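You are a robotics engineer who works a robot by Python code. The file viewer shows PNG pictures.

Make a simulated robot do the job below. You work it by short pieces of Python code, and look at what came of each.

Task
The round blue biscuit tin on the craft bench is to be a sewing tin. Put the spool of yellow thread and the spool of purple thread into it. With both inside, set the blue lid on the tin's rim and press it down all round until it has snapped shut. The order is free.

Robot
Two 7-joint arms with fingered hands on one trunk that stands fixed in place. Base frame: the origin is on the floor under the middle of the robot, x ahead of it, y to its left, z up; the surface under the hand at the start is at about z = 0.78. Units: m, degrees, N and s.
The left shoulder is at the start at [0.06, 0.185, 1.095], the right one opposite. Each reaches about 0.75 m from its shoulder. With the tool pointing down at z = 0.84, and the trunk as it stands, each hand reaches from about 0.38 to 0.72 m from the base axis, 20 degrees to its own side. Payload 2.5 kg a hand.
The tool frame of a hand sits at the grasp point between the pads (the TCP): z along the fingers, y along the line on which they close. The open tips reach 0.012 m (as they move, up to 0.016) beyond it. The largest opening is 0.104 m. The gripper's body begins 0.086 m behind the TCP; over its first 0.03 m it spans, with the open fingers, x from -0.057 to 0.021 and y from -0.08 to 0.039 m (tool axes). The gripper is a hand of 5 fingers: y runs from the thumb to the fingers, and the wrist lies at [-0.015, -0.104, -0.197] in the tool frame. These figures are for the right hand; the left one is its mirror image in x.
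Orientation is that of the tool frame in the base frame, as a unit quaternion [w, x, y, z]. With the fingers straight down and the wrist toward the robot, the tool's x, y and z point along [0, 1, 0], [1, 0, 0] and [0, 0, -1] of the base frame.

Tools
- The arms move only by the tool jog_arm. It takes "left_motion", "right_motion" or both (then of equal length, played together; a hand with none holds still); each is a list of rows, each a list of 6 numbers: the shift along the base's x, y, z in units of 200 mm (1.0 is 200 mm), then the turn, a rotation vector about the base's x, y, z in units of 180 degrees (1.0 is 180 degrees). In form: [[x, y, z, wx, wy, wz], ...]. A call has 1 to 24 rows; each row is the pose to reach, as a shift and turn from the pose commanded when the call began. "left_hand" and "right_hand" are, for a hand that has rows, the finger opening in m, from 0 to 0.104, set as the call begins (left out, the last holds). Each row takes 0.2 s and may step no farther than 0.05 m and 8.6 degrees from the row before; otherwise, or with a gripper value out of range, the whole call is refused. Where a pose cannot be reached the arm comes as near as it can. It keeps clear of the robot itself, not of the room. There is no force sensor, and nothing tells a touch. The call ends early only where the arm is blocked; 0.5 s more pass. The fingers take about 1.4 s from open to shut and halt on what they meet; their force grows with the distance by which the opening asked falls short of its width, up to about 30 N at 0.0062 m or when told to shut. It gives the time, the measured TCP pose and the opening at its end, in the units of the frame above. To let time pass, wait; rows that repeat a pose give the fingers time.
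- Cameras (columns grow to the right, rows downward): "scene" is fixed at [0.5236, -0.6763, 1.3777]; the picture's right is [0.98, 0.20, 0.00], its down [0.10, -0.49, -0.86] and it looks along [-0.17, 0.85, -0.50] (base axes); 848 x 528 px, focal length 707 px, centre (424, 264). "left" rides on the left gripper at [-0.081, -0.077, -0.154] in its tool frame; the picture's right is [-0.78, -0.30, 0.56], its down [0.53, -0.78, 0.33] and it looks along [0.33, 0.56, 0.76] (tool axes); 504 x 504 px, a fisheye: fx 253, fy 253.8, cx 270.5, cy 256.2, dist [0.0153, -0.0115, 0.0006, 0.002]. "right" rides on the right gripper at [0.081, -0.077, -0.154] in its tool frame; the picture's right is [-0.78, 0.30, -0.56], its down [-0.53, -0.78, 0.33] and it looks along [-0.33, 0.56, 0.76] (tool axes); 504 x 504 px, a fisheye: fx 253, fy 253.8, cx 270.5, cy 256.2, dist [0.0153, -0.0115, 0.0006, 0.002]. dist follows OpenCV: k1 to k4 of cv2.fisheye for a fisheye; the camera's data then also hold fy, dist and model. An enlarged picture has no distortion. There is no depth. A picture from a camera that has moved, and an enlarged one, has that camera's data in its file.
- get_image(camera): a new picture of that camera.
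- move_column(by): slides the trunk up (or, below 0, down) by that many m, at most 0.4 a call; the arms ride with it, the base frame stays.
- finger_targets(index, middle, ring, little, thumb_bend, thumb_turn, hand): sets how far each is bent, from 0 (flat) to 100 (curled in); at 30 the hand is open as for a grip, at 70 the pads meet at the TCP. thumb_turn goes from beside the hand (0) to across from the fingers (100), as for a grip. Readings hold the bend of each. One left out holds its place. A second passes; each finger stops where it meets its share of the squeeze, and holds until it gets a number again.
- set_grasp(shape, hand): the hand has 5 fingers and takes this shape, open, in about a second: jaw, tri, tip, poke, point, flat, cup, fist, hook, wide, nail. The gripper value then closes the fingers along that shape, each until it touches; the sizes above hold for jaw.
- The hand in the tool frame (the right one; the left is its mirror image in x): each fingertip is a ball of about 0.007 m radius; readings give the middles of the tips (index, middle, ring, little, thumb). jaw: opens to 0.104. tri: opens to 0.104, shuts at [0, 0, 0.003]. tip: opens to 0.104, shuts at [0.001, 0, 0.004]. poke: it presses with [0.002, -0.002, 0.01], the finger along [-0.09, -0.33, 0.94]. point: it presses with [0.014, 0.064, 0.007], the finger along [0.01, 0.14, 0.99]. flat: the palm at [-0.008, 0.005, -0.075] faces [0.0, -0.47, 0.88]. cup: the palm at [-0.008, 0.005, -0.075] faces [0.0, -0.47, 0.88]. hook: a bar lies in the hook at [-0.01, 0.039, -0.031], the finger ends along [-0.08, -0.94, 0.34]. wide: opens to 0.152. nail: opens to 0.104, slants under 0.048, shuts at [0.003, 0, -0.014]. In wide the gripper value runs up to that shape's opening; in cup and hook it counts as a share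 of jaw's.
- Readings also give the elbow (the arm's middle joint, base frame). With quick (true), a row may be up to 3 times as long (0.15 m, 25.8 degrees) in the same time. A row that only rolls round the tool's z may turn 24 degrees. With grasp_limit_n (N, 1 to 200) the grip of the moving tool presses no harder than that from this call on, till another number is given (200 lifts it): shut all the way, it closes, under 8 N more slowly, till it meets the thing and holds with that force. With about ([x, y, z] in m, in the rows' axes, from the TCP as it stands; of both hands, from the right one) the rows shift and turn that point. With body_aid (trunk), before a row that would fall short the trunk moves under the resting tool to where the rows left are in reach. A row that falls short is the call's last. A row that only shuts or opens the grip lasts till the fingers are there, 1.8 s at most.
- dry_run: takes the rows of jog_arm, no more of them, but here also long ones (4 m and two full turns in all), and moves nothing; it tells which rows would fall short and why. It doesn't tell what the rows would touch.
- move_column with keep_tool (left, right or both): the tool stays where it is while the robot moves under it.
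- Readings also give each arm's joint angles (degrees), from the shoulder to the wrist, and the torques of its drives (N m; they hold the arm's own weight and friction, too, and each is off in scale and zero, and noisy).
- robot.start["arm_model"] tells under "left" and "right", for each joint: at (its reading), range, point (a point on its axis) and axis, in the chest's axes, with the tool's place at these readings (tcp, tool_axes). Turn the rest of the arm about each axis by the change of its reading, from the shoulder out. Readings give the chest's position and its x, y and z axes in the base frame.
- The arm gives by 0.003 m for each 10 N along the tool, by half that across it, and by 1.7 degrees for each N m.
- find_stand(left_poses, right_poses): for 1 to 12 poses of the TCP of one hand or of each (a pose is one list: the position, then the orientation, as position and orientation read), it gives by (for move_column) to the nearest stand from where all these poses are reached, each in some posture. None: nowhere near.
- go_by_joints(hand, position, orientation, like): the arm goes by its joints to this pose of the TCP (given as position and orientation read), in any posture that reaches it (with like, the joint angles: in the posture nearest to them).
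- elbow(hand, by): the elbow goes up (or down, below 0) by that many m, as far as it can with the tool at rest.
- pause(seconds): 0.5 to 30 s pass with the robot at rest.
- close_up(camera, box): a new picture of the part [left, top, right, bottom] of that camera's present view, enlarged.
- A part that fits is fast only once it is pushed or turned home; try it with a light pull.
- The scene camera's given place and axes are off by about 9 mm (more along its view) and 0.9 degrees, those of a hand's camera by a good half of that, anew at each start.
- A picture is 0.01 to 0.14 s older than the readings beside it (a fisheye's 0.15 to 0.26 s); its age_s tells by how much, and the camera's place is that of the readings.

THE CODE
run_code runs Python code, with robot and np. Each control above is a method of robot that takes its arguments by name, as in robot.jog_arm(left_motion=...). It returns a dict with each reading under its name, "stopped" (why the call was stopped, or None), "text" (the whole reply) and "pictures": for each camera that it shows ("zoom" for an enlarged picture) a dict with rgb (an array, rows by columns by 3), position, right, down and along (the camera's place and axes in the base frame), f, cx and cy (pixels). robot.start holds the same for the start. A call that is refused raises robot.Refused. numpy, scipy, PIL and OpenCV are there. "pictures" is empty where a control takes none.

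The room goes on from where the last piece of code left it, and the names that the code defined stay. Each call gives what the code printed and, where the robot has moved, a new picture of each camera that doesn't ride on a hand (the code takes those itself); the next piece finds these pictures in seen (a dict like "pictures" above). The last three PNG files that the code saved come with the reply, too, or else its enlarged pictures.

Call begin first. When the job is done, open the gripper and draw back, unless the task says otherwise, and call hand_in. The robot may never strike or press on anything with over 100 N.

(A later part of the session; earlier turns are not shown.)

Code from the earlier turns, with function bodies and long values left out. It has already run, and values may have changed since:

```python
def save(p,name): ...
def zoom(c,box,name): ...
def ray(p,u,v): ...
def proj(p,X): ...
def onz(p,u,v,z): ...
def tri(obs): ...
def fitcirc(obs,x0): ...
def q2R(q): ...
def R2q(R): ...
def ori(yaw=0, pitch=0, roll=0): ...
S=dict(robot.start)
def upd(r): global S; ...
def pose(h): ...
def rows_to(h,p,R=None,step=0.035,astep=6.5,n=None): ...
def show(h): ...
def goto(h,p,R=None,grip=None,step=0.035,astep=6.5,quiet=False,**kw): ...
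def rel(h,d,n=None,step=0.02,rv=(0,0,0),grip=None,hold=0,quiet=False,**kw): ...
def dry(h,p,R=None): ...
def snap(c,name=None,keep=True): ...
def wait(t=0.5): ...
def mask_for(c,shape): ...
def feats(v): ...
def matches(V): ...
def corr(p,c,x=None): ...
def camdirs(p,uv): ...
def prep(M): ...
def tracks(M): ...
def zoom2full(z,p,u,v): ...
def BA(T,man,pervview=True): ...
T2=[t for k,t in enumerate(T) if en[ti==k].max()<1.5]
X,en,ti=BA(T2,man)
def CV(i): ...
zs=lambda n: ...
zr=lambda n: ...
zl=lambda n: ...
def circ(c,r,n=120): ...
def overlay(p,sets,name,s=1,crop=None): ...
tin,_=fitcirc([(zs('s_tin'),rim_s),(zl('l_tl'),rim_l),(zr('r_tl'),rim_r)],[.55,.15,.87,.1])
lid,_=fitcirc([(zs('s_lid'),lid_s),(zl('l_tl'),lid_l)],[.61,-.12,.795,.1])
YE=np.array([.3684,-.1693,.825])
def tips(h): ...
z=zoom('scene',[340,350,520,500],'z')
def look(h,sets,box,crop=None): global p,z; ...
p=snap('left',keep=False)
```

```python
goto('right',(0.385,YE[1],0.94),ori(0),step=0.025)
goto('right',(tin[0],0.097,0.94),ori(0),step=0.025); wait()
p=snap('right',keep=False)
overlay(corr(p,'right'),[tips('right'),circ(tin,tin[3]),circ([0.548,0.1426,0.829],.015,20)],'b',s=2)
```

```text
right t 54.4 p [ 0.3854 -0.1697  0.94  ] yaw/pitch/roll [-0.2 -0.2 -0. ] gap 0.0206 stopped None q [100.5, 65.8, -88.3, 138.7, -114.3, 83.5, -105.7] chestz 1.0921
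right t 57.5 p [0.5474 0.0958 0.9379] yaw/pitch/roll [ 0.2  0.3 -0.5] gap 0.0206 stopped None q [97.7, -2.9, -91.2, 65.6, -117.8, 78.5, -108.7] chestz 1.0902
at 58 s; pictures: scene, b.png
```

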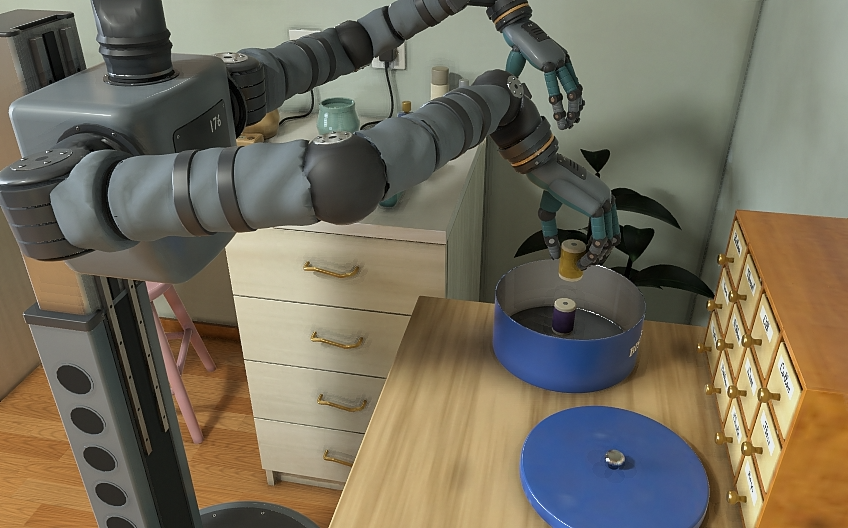

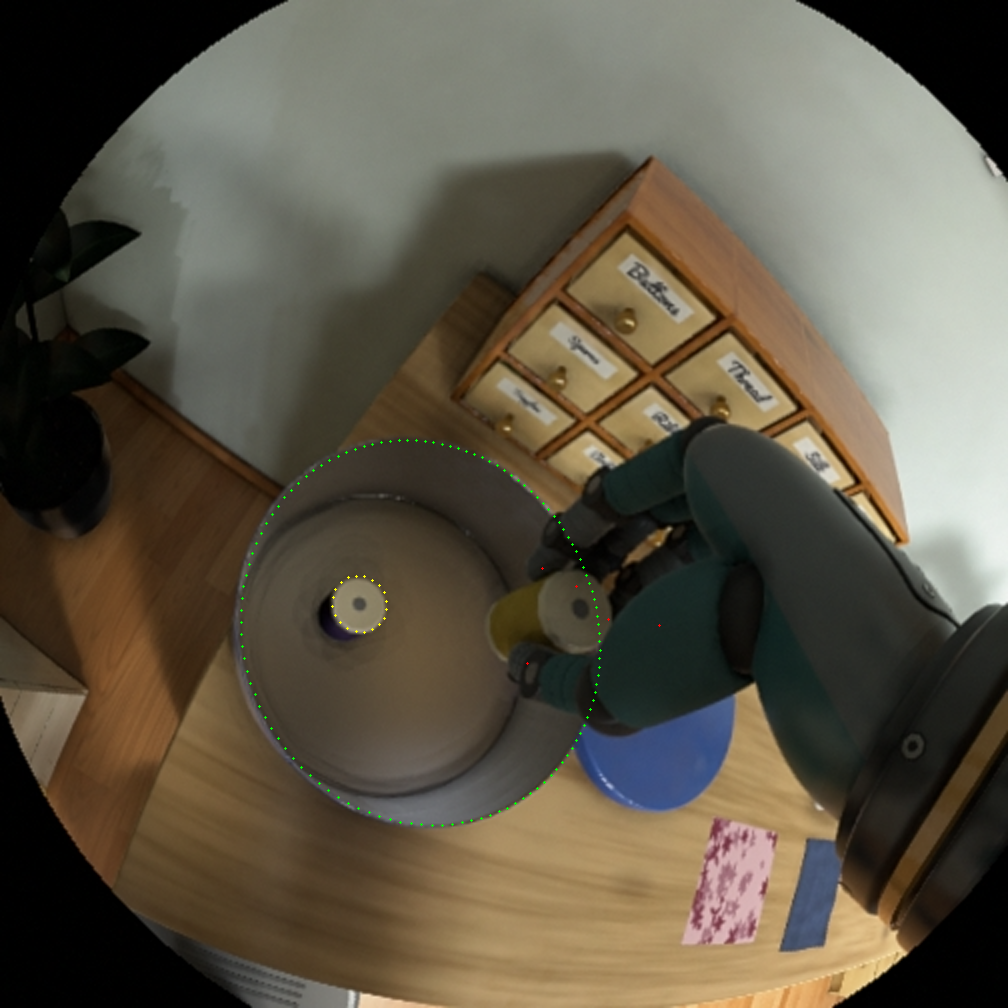

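```python
goto('right',(tin[0]-0.001,0.098,0.835),ori(0),step=0.018); wait(); show('right')
goto('right',(tin[0]-0.001,0.098,0.8145),ori(0),step=0.005); wait(); show('right')
look('right',[circ([tin[0]-.002,0.095,0.829],.015,20)],[470,220,670,400])
```

```text
right t 59.8 p [0.5523 0.0991 0.8374] yaw/pitch/roll [ 0.2  0.2 -0. ] gap 0.0198 stopped None q [84.3, -4.4, -94.8, 62.5, -129.2, 71.0, -104.6] chestz 1.0936
right t 60.3 p [0.5527 0.1    0.838 ] yaw/pitch/roll [ 0.2  0.2 -0. ] gap 0.0198 stopped None q [84.3, -4.4, -94.8, 62.3, -129.1, 70.9, -104.7] chestz 1.0936
right t 61.7 p [0.5503 0.0982 0.8154] yaw/pitch/roll [-0.3  0.2 -0.2] gap 0.02 stopped None q [82.1, -4.6, -96.5, 61.6, -131.0, 69.2, -102.9] chestz 1.0945
right t 62.2 p [0.5503 0.0983 0.8153] yaw/pitch/roll [-0.3  0.2 -0.2] gap 0.0201 stopped None q [82.1, -4.6, -96.5, 61.6, -131.0, 69.2, -103.0] chestz 1.0944
at 62 s; pictures: scene, a.png, z.png
```

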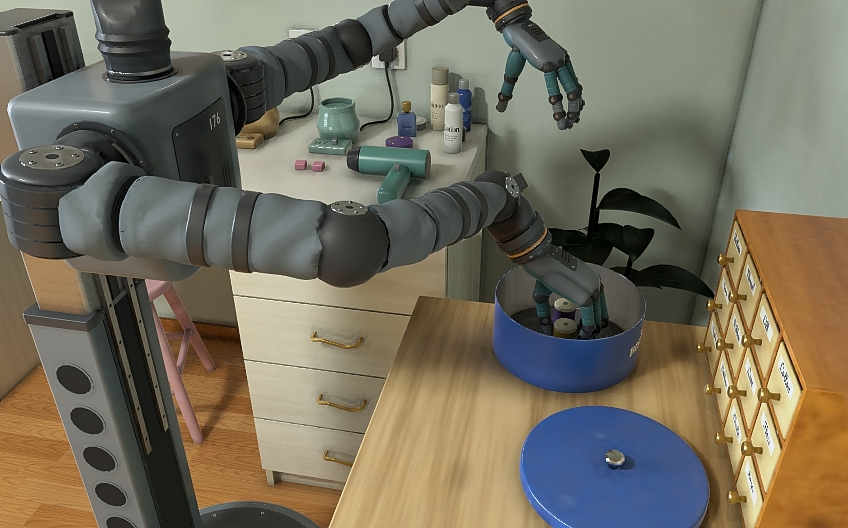

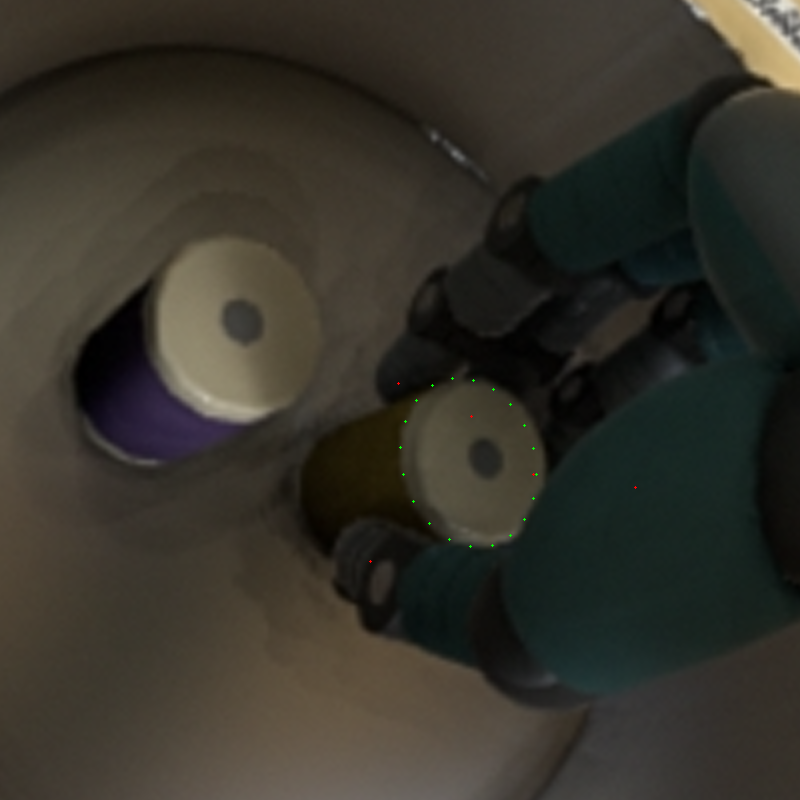

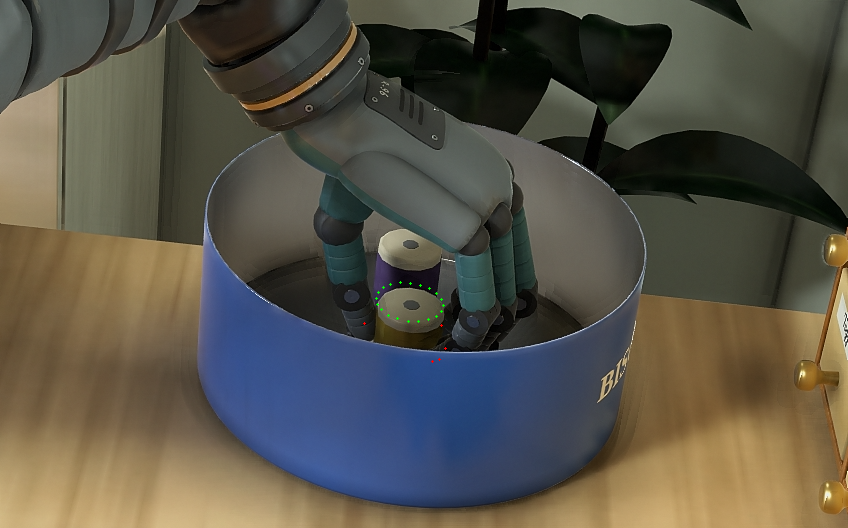

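```python
rel('right',(0,0,0),n=1,grip=0.05); wait(); show('right')
rel('right',(0,0,0.12),step=0.02); wait()
look('right',[circ(tin,tin[3])],[470,220,670,400],crop=(100,200,320,420))
```

```text
right t 64.5 p [0.5488 0.0973 0.8136] yaw/pitch/roll [-0.2  0.1 -0.1] gap 0.0477 stopped None q [82.0, -4.4, -96.6, 62.2, -131.1, 69.4, -102.5] chestz 1.0946
right t 65.0 p [0.549  0.097  0.8136] yaw/pitch/roll [-0.2  0.1 -0.1] gap 0.0477 stopped None q [82.0, -4.4, -96.6, 62.2, -131.1, 69.4, -102.6] chestz 1.0946
right t 66.7 p [0.548  0.0981 0.9348] yaw/pitch/roll [-0.2  0.1 -0.1] gap 0.0477 stopped None q [95.4, -3.5, -88.8, 64.7, -120.5, 79.8, -109.0] chestz 1.0946
at 67 s; pictures: scene, a.png, z.png
```

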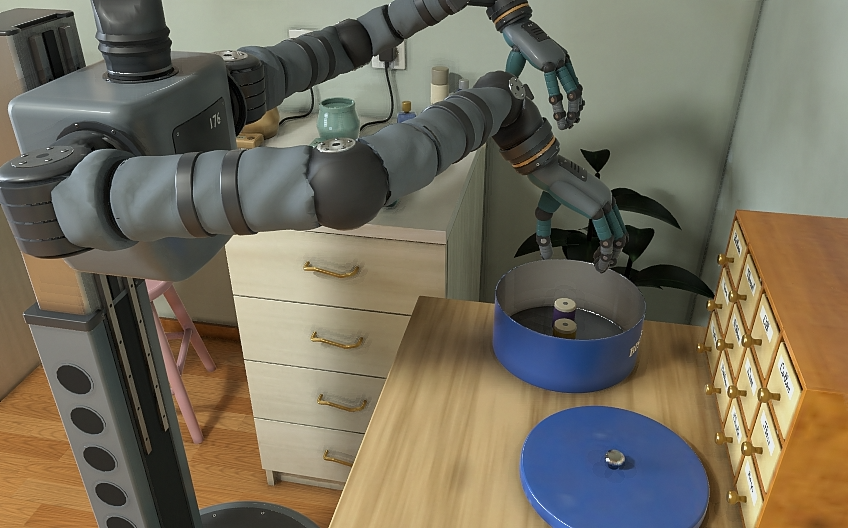

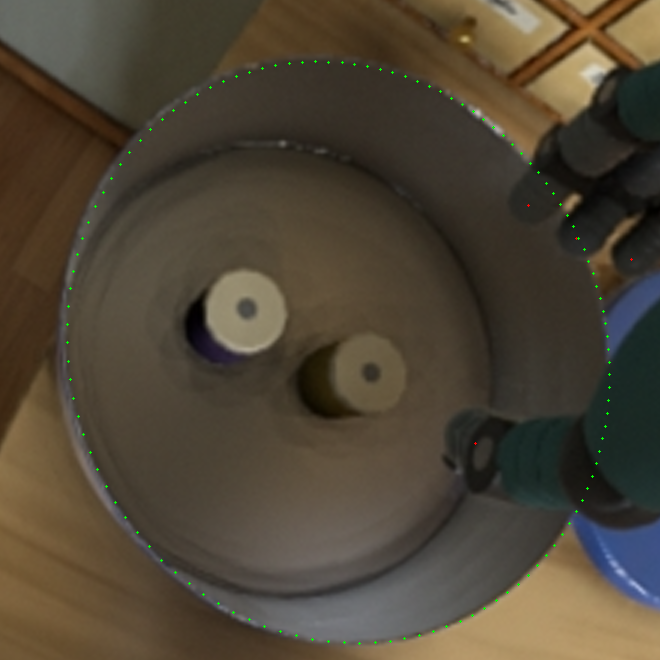

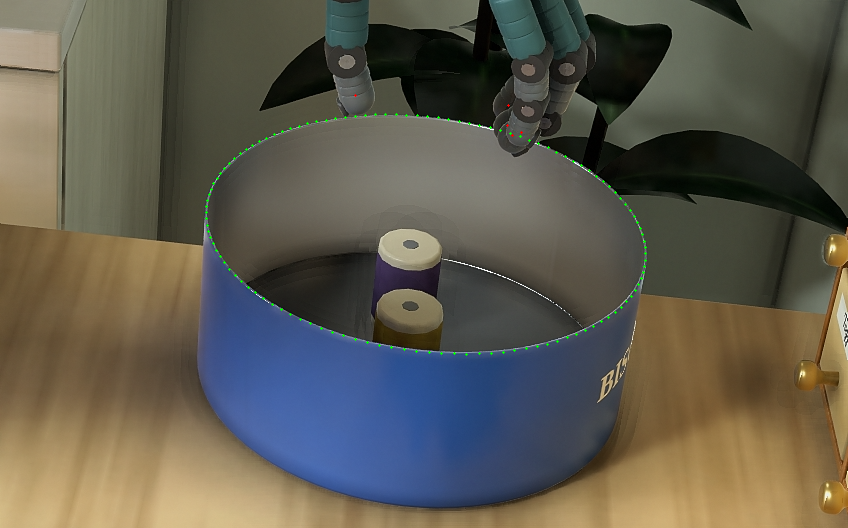

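```python
KN=np.array([.6095,-.1202,.813])
tin_ref=robot.close_up(camera='scene',box=[485,250,655,400])['pictures']['zoom']
goto('right',(KN[0],KN[1]+0.002,0.93),ori(0),grip=0.05)
r=dry('right',(KN[0],KN[1]+0.002,0.805),ori(0))
goto('right',(KN[0],KN[1]+0.002,0.84),ori(0),step=0.02); wait(); show('right')
look('right',[circ(KN,.01,20),circ(lid,lid[3])],[545,400,685,500])
zz=robot.close_up(camera='right',box=[220,270,304,354])['pictures']['zoom']; save(zz,'b.png')
```

```text
right t 69.1 p [ 0.6104 -0.1185  0.9303] yaw/pitch/roll [ 0.  -0.5  0.3] gap 0.0477 stopped None q [92.2, 28.9, -85.7, 72.5, -115.7, 69.2, -132.8] chestz 1.0944
every row is in reach
right fingertips at the last pose, as now bent (base frame): [[0.641, -0.113, 0.8], [0.641, -0.13, 0.8], [0.642, -0.146, 0.804], [0.644, -0.162, 0.816], [0.575, -0.12, 0.801]]
right t 70.5 p [ 0.6088 -0.1204  0.8399] yaw/pitch/roll [ 0.2 -0.  -0.3] gap 0.0477 stopped None q [82.9, 29.1, -90.0, 73.2, -124.3, 59.9, -126.7] chestz 1.0945
right t 71.0 p [ 0.6085 -0.1204  0.84  ] yaw/pitch/roll [ 0.2 -0.  -0.3] gap 0.0477 stopped None q [82.9, 29.2, -90.0, 73.2, -124.3, 59.9, -126.7] chestz 1.0944
at 71 s; pictures: scene, a.png, z.png, b.png
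```

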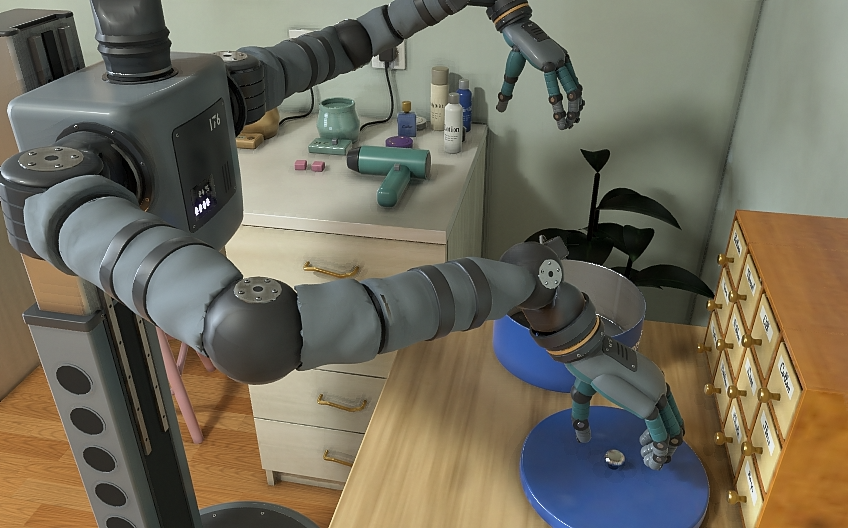

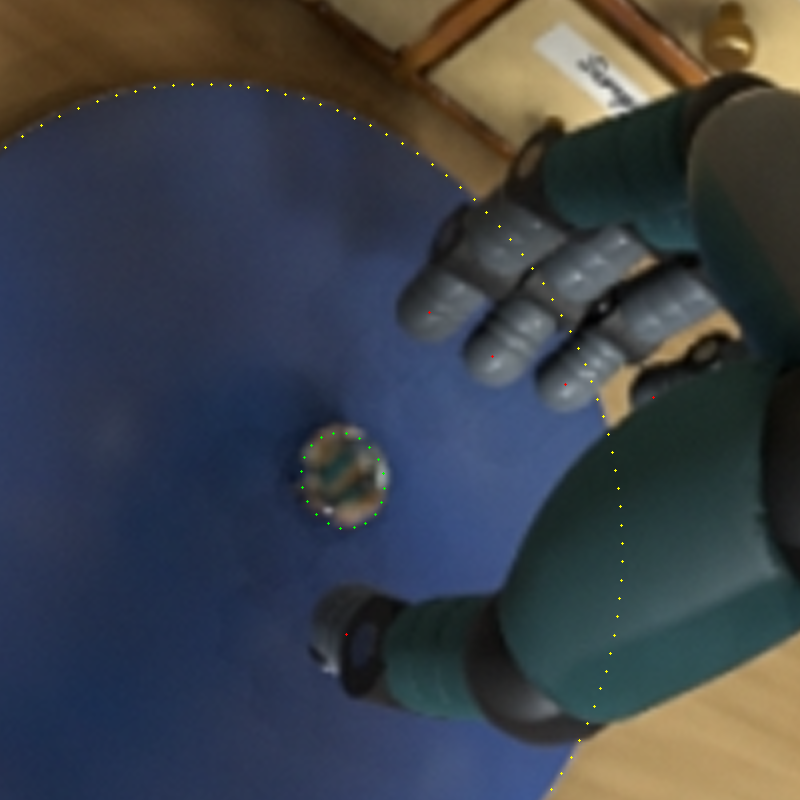

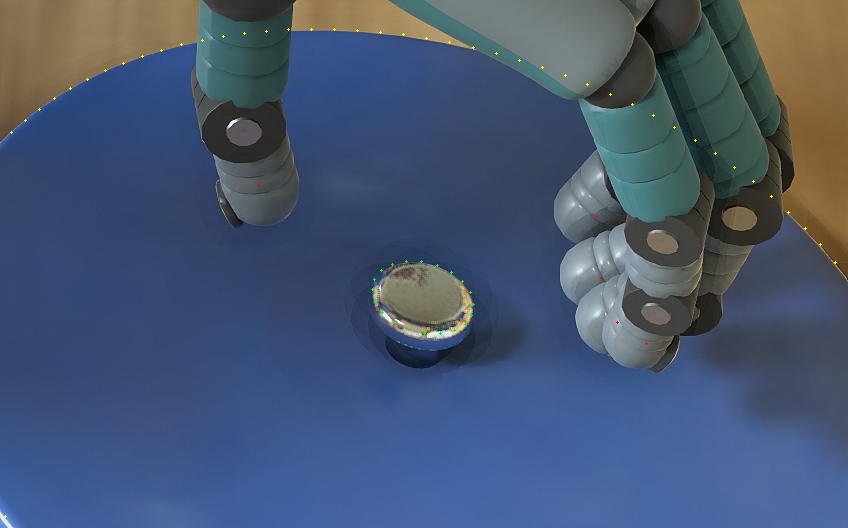

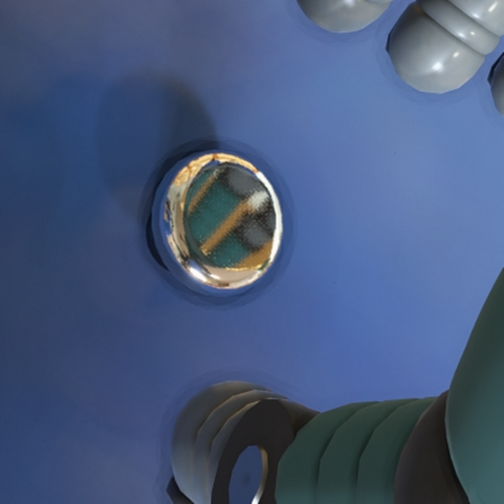

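```python
rel('right',(0,0,0.02))
upd(robot.set_grasp(shape='tri',hand='right')); print(S['right_fingertips'],S['right_bend'])
for g in (0.04,0.018):
    rel('right',(0,0,0),n=1,grip=g,grasp_limit_n=200); wait(); print(np.array(S['right_fingertips']),S['right_bend'])
look('right',[circ(KN,.01,20)],[530,350,720,500])
```

```text
right t 71.6 p [ 0.6092 -0.1202  0.8606] yaw/pitch/roll [ 0.2  0.2 -0.3] gap 0.0477 stopped None q [85.1, 29.5, -89.2, 73.8, -122.4, 62.0, -127.9] chestz 1.0944
[[0.0076, 0.0582, 0.0025], [-0.0091, 0.0576, 0.0034], [-0.0247, -0.0084, -0.0513], [-0.0368, -0.0082, -0.0567], [0.0001, -0.0589, 0.0014]] [31.0, 31.0, 92.0, 92.0, 35.0, 98.0]
right t 74.3 p [ 0.6087 -0.1206  0.86  ] yaw/pitch/roll [ 0.2 -0.  -0.3] gap 0.0367 stopped None q [85.1, 29.3, -89.2, 73.6, -122.4, 62.0, -127.9] chestz 1.0945
[[ 0.0083  0.0271  0.004 ]
 [-0.0089  0.0273  0.0041]
 [-0.0248 -0.0071 -0.0548]
 [-0.0369 -0.0081 -0.0615]
 [-0.0003 -0.0279  0.0033]] [55.0, 55.0, 95.0, 96.0, 55.0, 100.0]
right t 76.0 p [ 0.6087 -0.1206  0.86  ] yaw/pitch/roll [ 0.2 -0.  -0.3] gap 0.0173 stopped None q [85.1, 29.3, -89.2, 73.6, -122.4, 62.0, -127.9] chestz 1.0945
[[ 0.0081  0.0163  0.0041]
 [-0.0098  0.0158  0.004 ]
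 [-0.0244 -0.0071 -0.0551]
 [-0.0367 -0.008  -0.062 ]
 [ 0.0004 -0.0166  0.0033]] [63.0, 63.0, 95.0, 96.0, 63.0, 100.0]
at 77 s; pictures: scene, a.png, z.png
```

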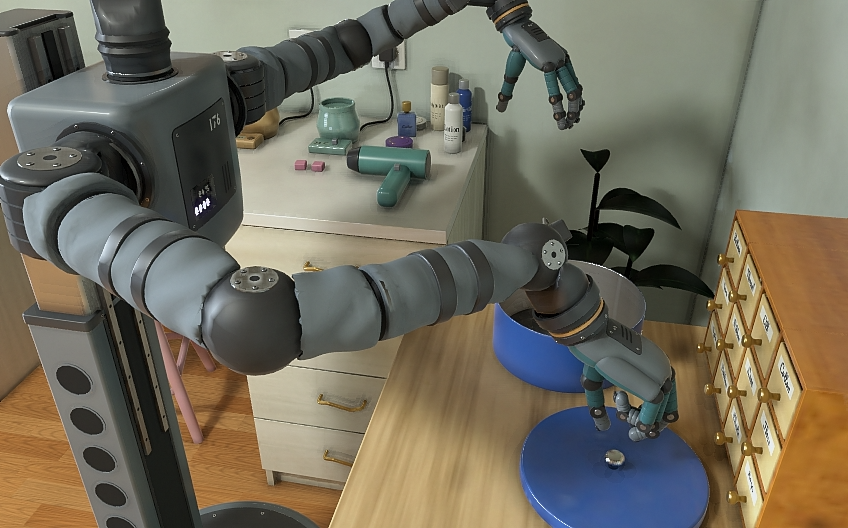

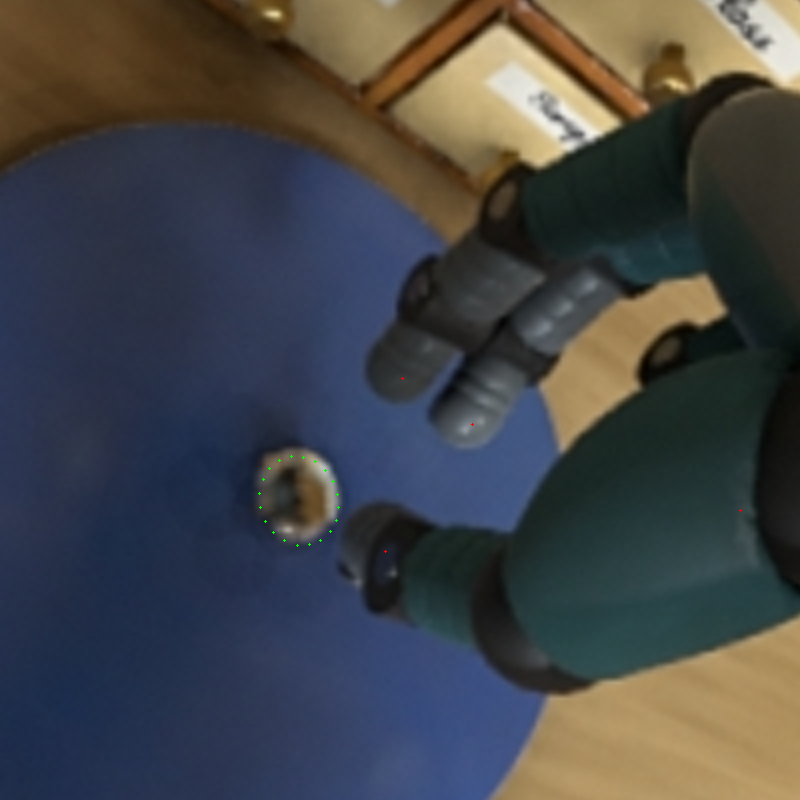

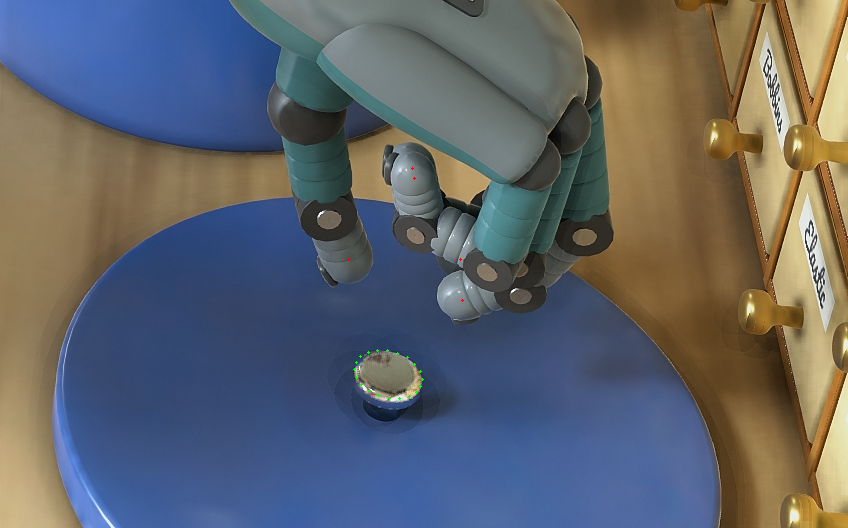

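```python
rel('right',(0,0,0),n=1,grip=0.042)
goto('right',(KN[0]-0.0005,KN[1]+0.0003,0.822),ori(0),step=0.012); wait(); show('right')
goto('right',(KN[0]-0.0005,KN[1]+0.0003,0.8095),ori(0),step=0.004); wait(); show('right')
print(tips('right'))
look('right',[circ(KN,.01,20)],[545,400,685,500])
```

```text
right t 77.5 p [ 0.6087 -0.1206  0.86  ] yaw/pitch/roll [ 0.2 -0.  -0.3] gap 0.0398 stopped None q [85.1, 29.3, -89.2, 73.6, -122.4, 62.0, -127.9] chestz 1.0945
right t 78.6 p [ 0.6089 -0.119   0.8225] yaw/pitch/roll [0.3 0.4 0.4] gap 0.0398 stopped None q [80.9, 28.8, -90.6, 72.5, -126.0, 57.4, -125.4] chestz 1.0944
right t 79.1 p [ 0.6089 -0.1187  0.8222] yaw/pitch/roll [0.3 0.4 0.4] gap 0.0398 stopped None q [80.8, 28.8, -90.6, 72.4, -126.0, 57.3, -125.4] chestz 1.0945
right t 80.2 p [ 0.6084 -0.1204  0.8098] yaw/pitch/roll [-0.3 -0.2 -0.3] gap 0.0402 stopped None q [79.9, 27.8, -91.2, 70.7, -126.6, 56.8, -125.2] chestz 1.0941
right t 80.7 p [ 0.6085 -0.1205  0.8097] yaw/pitch/roll [-0.3 -0.2 -0.3] gap 0.0416 stopped None q [79.9, 27.8, -91.2, 70.5, -126.5, 56.8, -125.3] chestz 1.094
[[ 0.6371 -0.1129  0.8061]
 [ 0.6366 -0.1296  0.8065]
 [ 0.6014 -0.1445  0.865 ]
 [ 0.6005 -0.1568  0.8719]
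 [ 0.5797 -0.121   0.8069]]
at 81 s; pictures: scene, a.png, z.png
```

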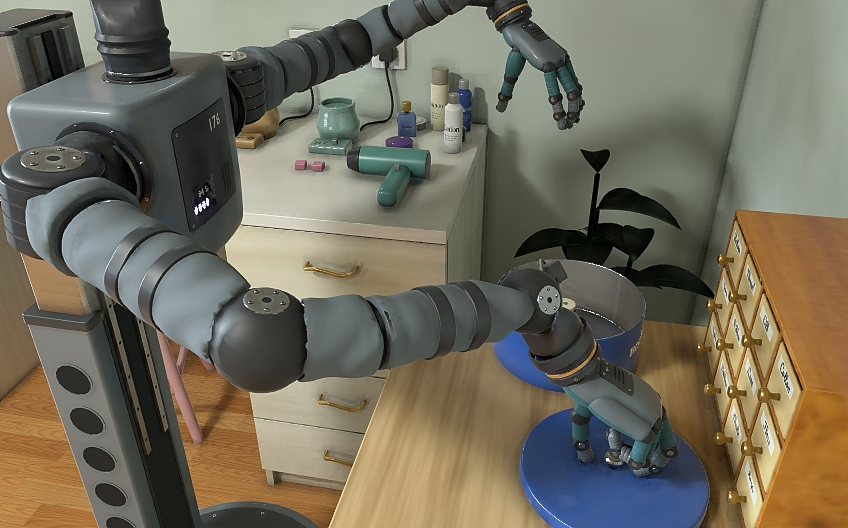

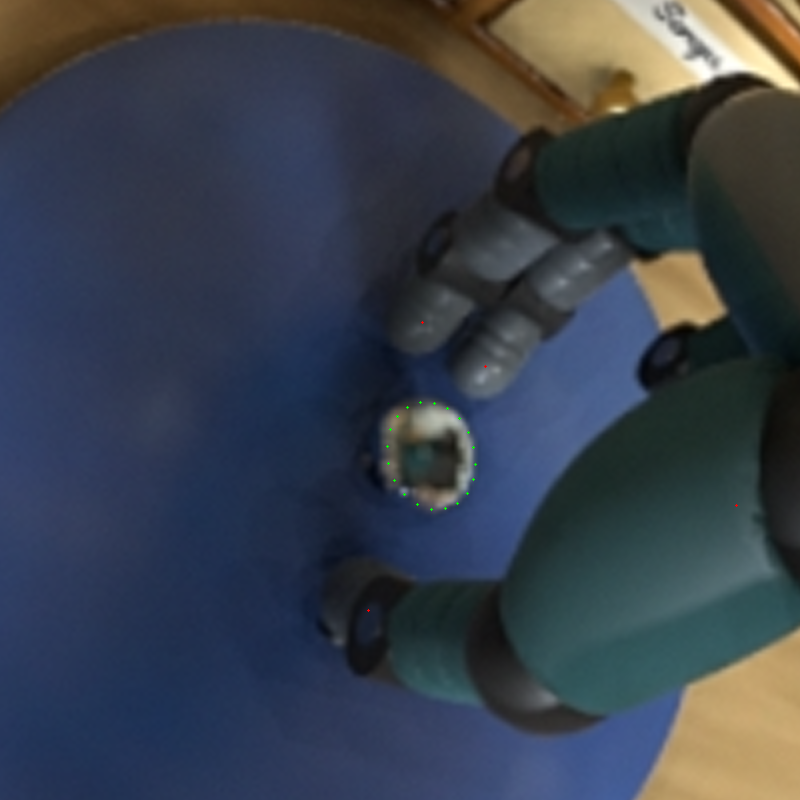

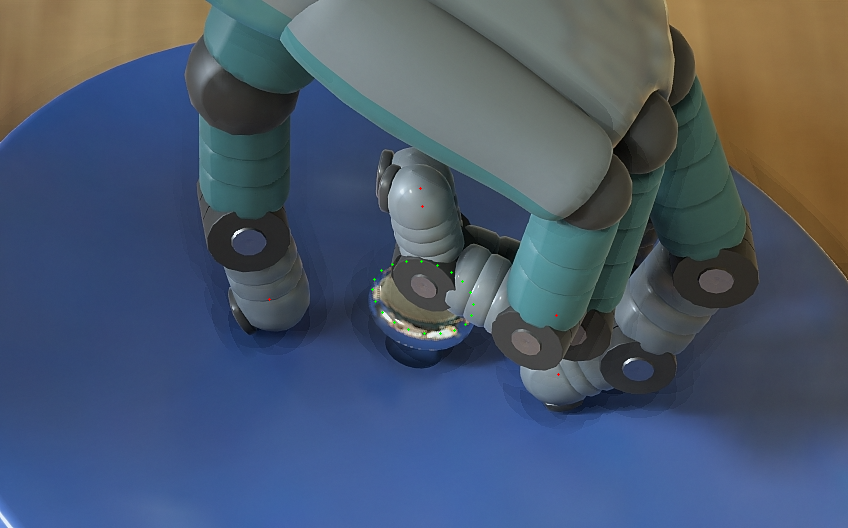

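```python
rel('right',(0,0,0),n=1,grip=0.0,grasp_limit_n=14); wait(0.8); show('right'); print(tips('right'),S['right_bend'])
G0=pose('right')
rel('right',(0,0,0.02),step=0.005); wait(); show('right'); print(tips('right'),S['right_bend'])
look('right',[circ(lid+[0,0,.02,0],lid[3])],[500,370,730,528],crop=(130,150,396,416))
```

```text
right t 81.4 p [ 0.6067 -0.1204  0.8105] yaw/pitch/roll [-0.3 -0.4 -0.2] gap 0.0293 stopped None q [79.9, 27.7, -91.2, 70.4, -126.2, 56.9, -125.6] chestz 1.0932
right t 82.3 p [ 0.6107 -0.121   0.8111] yaw/pitch/roll [-0.5  0.4 -0.4] gap 0.0089 stopped None q [80.0, 27.9, -91.2, 70.6, -126.9, 56.7, -125.0] chestz 1.0937
[[ 0.622  -0.1111  0.8052]
 [ 0.6236 -0.1303  0.8064]
 [ 0.603  -0.1449  0.8663]
 [ 0.602  -0.1572  0.8733]
 [ 0.5919 -0.1212  0.8071]] [64.0, 65.0, 95.0, 96.0, 63.0, 100.0]
right t 83.6 p [ 0.6087 -0.1192  0.829 ] yaw/pitch/roll [-0.2 -0.2 -0.4] gap 0.0079 stopped None q [81.9, 28.3, -90.6, 71.8, -125.0, 59.0, -126.0] chestz 1.0936
right t 84.1 p [ 0.6088 -0.1193  0.8289] yaw/pitch/roll [-0.2 -0.2 -0.6] gap 0.0079 stopped None q [81.9, 28.2, -90.6, 71.8, -125.0, 59.0, -126.0] chestz 1.0936
[[ 0.6198 -0.11    0.8233]
 [ 0.6199 -0.1296  0.8245]
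 [ 0.6043 -0.1433  0.8937]
 [ 0.6039 -0.1555  0.8998]
 [ 0.5939 -0.1182  0.8256]] [66.0, 67.0, 100.0, 100.0, 65.0, 100.0]
at 84 s; pictures: scene, a.png, z.png
```

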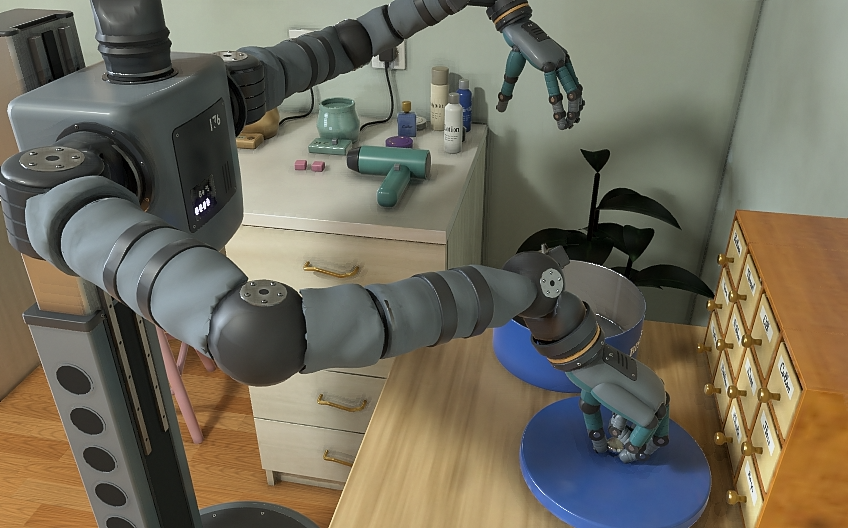

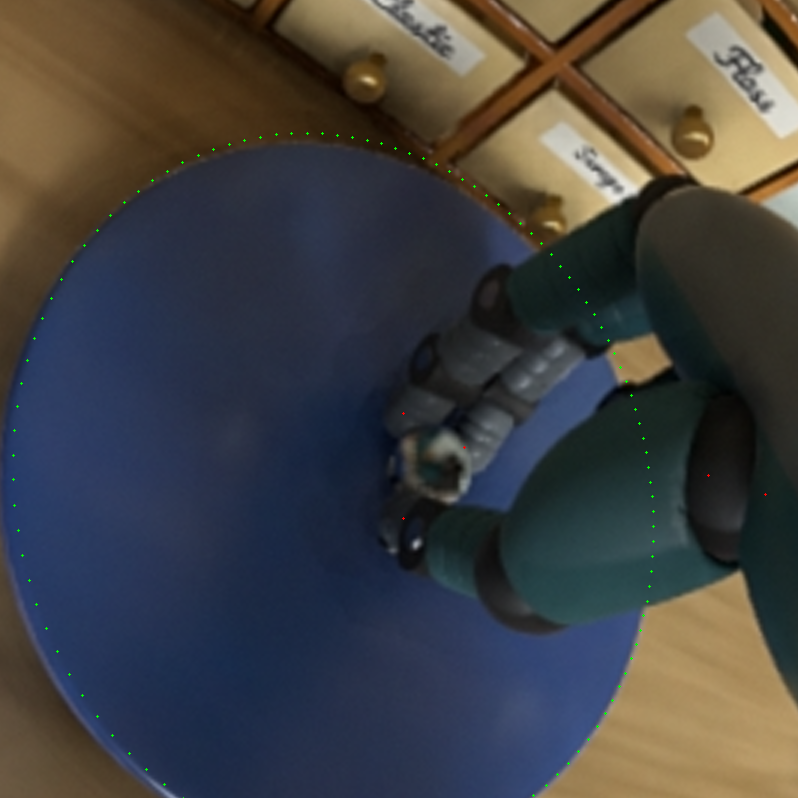

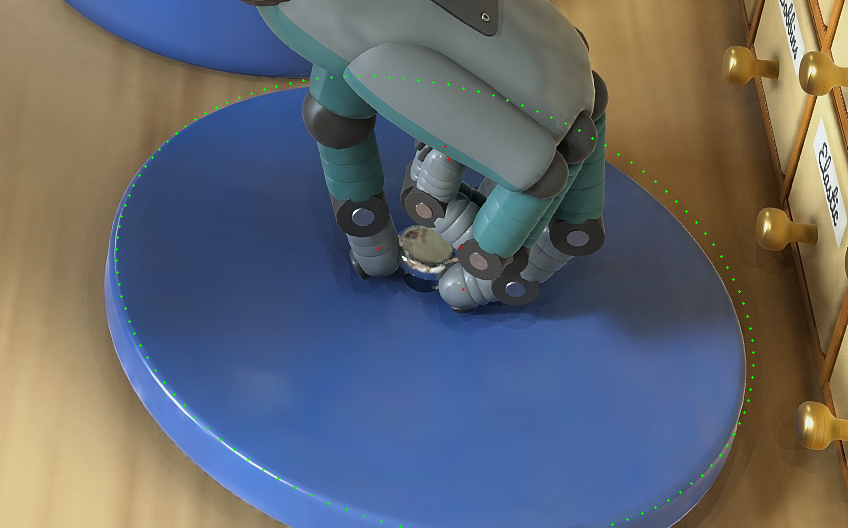

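```python
goto('right',(0.585,-0.122,0.935),ori(0),step=0.015); wait(); print(np.array(S['right_fingertips']))
pA=snap('right',keep=False); GA=pose('right')
zA=robot.close_up(camera='scene',box=[490,300,730,500])['pictures']['zoom']; save(zA,'b.png')
goto('right',(tin[0]+0.001,tin[1],0.935),ori(0),step=0.015); wait(); print(np.array(S['right_fingertips']))
look('right',[circ(tin,tin[3])],[470,200,670,400],crop=(130,170,396,436))
```

```text
right t 86.3 p [ 0.5867 -0.1232  0.9353] yaw/pitch/roll [-0.4  0.1  0.4] gap 0.008 stopped None q [92.8, 33.9, -86.0, 82.6, -117.0, 71.5, -127.2] chestz 1.0936
[[ 0.0094  0.011   0.0055]
 [-0.0102  0.0112  0.0045]
 [-0.0247 -0.0047 -0.0645]
 [-0.0369 -0.005  -0.0705]
 [ 0.0011 -0.0149  0.0034]]
right t 90.4 p [0.5496 0.1065 0.9337] yaw/pitch/roll [ 0.5 -0.3  0.2] gap 0.008 stopped None q [95.0, -5.2, -88.4, 62.2, -120.5, 79.0, -110.4] chestz 1.0945
[[ 0.0094  0.011   0.0055]
 [-0.0102  0.0112  0.0045]
 [-0.0247 -0.0047 -0.0645]
 [-0.0369 -0.005  -0.0705]
 [ 0.0011 -0.0149  0.0034]]
at 91 s; pictures: scene, b.png, a.png, z.png
```

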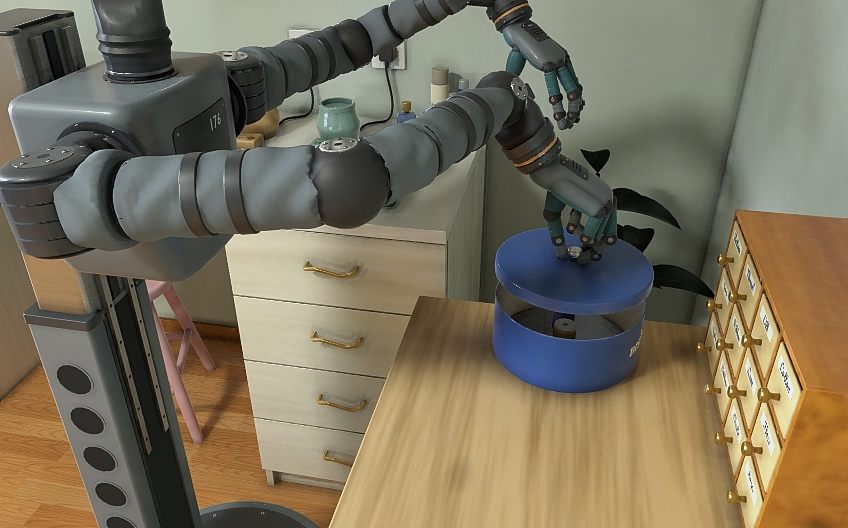

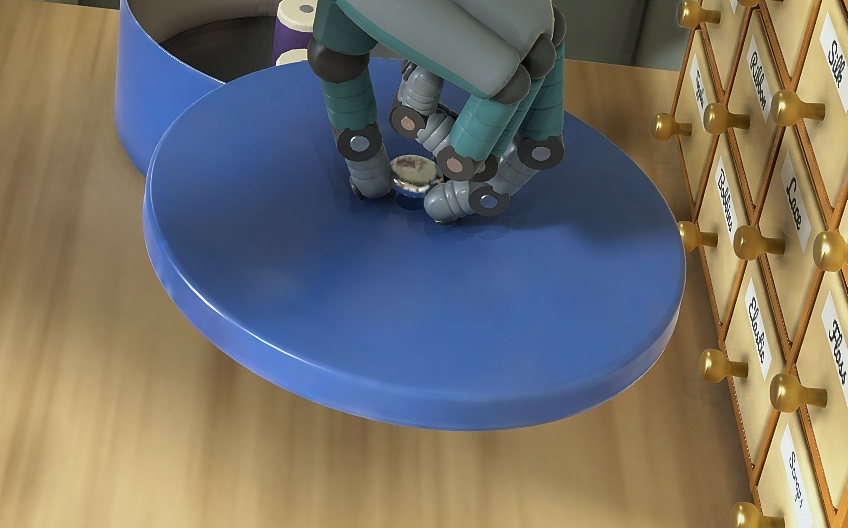

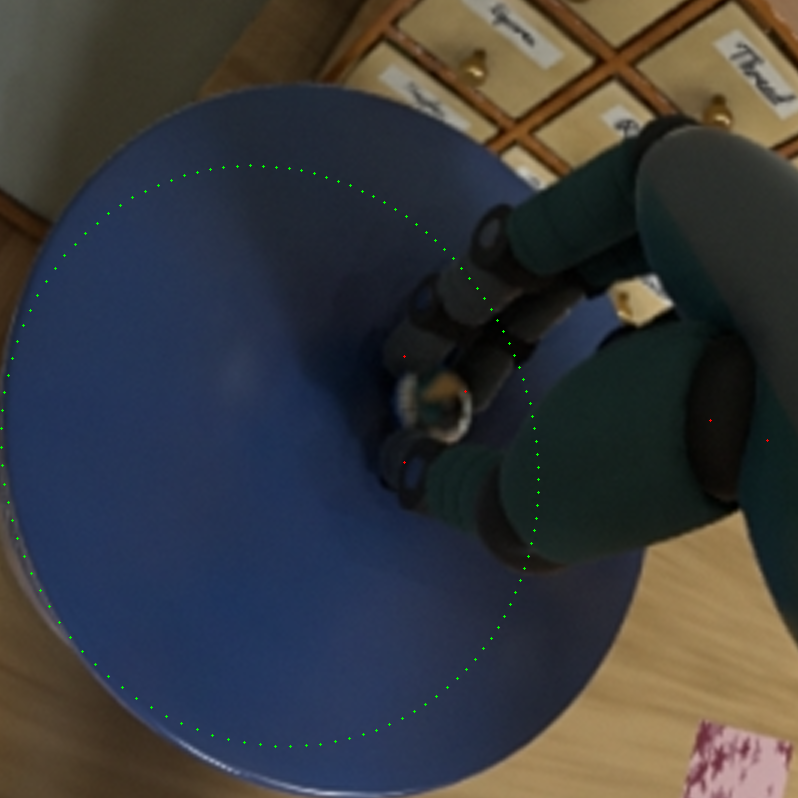

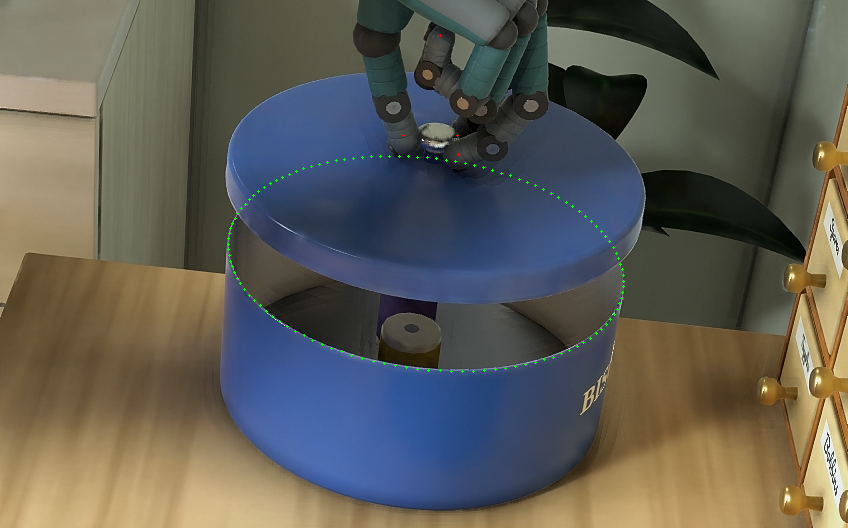

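```python
print('dresser corner',tri([(CV(8),445,231),(CV(3),407,386),(CV(2),371,398)]))
print('table corner',tri([(CV(8),419,296),(CV(3),457,318),(CV(2),413,422)]))
print('cab top corner',tri([(CV(8),737,210),(CV(4),180,33),(CV(7),152,-8)][:2]))
sel=X[:len(T2)]
cab=sel[(sel[:,2]>0.8)&(sel[:,2]<1.0)&(sel[:,0]>0.68)&(sel[:,0]<0.8)];print(np.percentile(cab[:,0],[0,5,50,95]),cab[:,1].min(),cab[:,1].max())
pl=sel[(sel[:,1]>0.25)&(sel[:,2]>0.3)];print(pl)
r=dry('left',(0.45,0.34,0.91),ori(-40,40))
```

```text
dresser corner (array([0.3615, 0.2657, 0.8487]), [np.float64(0.009634662347912333), np.float64(0.046585949961016185), np.float64(0.05349735055435967)])
table corner (array([0.3298, 0.198 , 0.7763]), [np.float64(0.001318971143080488), np.float64(0.005567448106340554), np.float64(0.00432110652599016)])
cab top corner (array([0.7408, 0.1498, 0.9878]), [np.float64(0.00018935893309590334), np.float64(0.00018935893309595522)])
[0.7221 0.7374 0.7396 0.7423] -0.19078221562060885 0.1433439693590585
[[0.6172 0.7558 0.6756]
 [0.5997 0.7675 0.6369]
 [0.6057 0.7574 0.6703]]
every row is in reach
left fingertips at the last pose, as now bent (base frame): [[0.482, 0.306, 0.946], [0.494, 0.318, 0.946], [0.503, 0.333, 0.949], [0.502, 0.353, 0.962], [0.416, 0.369, 0.871]]
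at 91 s; pictures: scene
```

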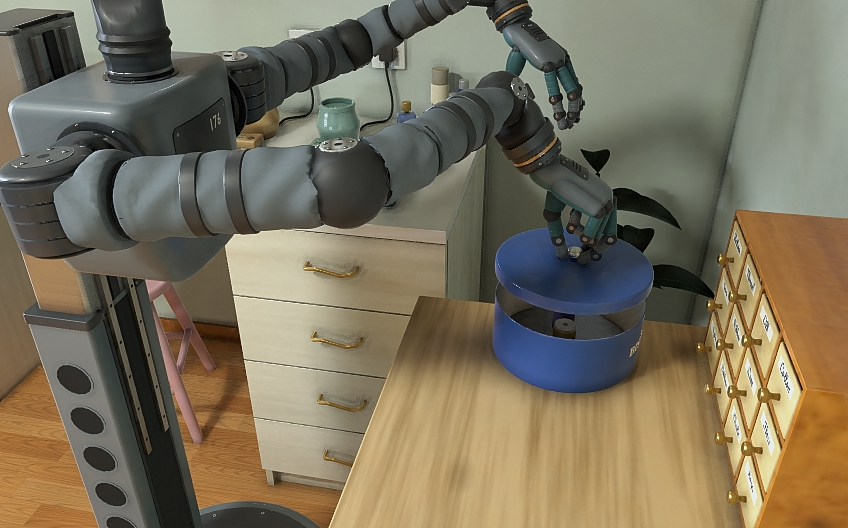

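```python
c,e=tri([(CV(8),445,231),(CV(0),305,447),(CV(2),288,457)]);print(c,e)
for n,(u,v) in dict(dryer=(388,200),lotion=(452,152),jar=(338,138)).items(): print(n,onz(CV(8),u,v,c[2]))
if c[2]<0.82:
    goto('left',(0.45,0.34,0.92),ori(-40,40),grip=0.03); wait()
    pl=snap('left',keep=False)
    overlay(corr(pl,'left'),[circ(tin,tin[3]),circ([*tin[:2],.7805],tin[3])],'b',s=2)
    print(S['left_elbow'])
```

```text
[0.3376 0.3976 0.7866] [np.float64(0.0035522108845005376), np.float64(0.006766487200273004), np.float64(0.005112515467248816)]
dryer [0.2046 0.4996 0.7866]
lotion [0.2849 0.7665 0.7866]
jar [0.0099 0.8002 0.7866]
left t 93.8 p [0.4498 0.3402 0.9203] yaw/pitch/roll [-39.7  40.2   0.3] gap 0.029 stopped None q [0.2, 45.2, 31.6, 93.6, 106.2, -69.8, -57.7] chestz 1.0952
[0.0759, 0.3834, 0.9161]
at 94 s; pictures: scene, b.png
```

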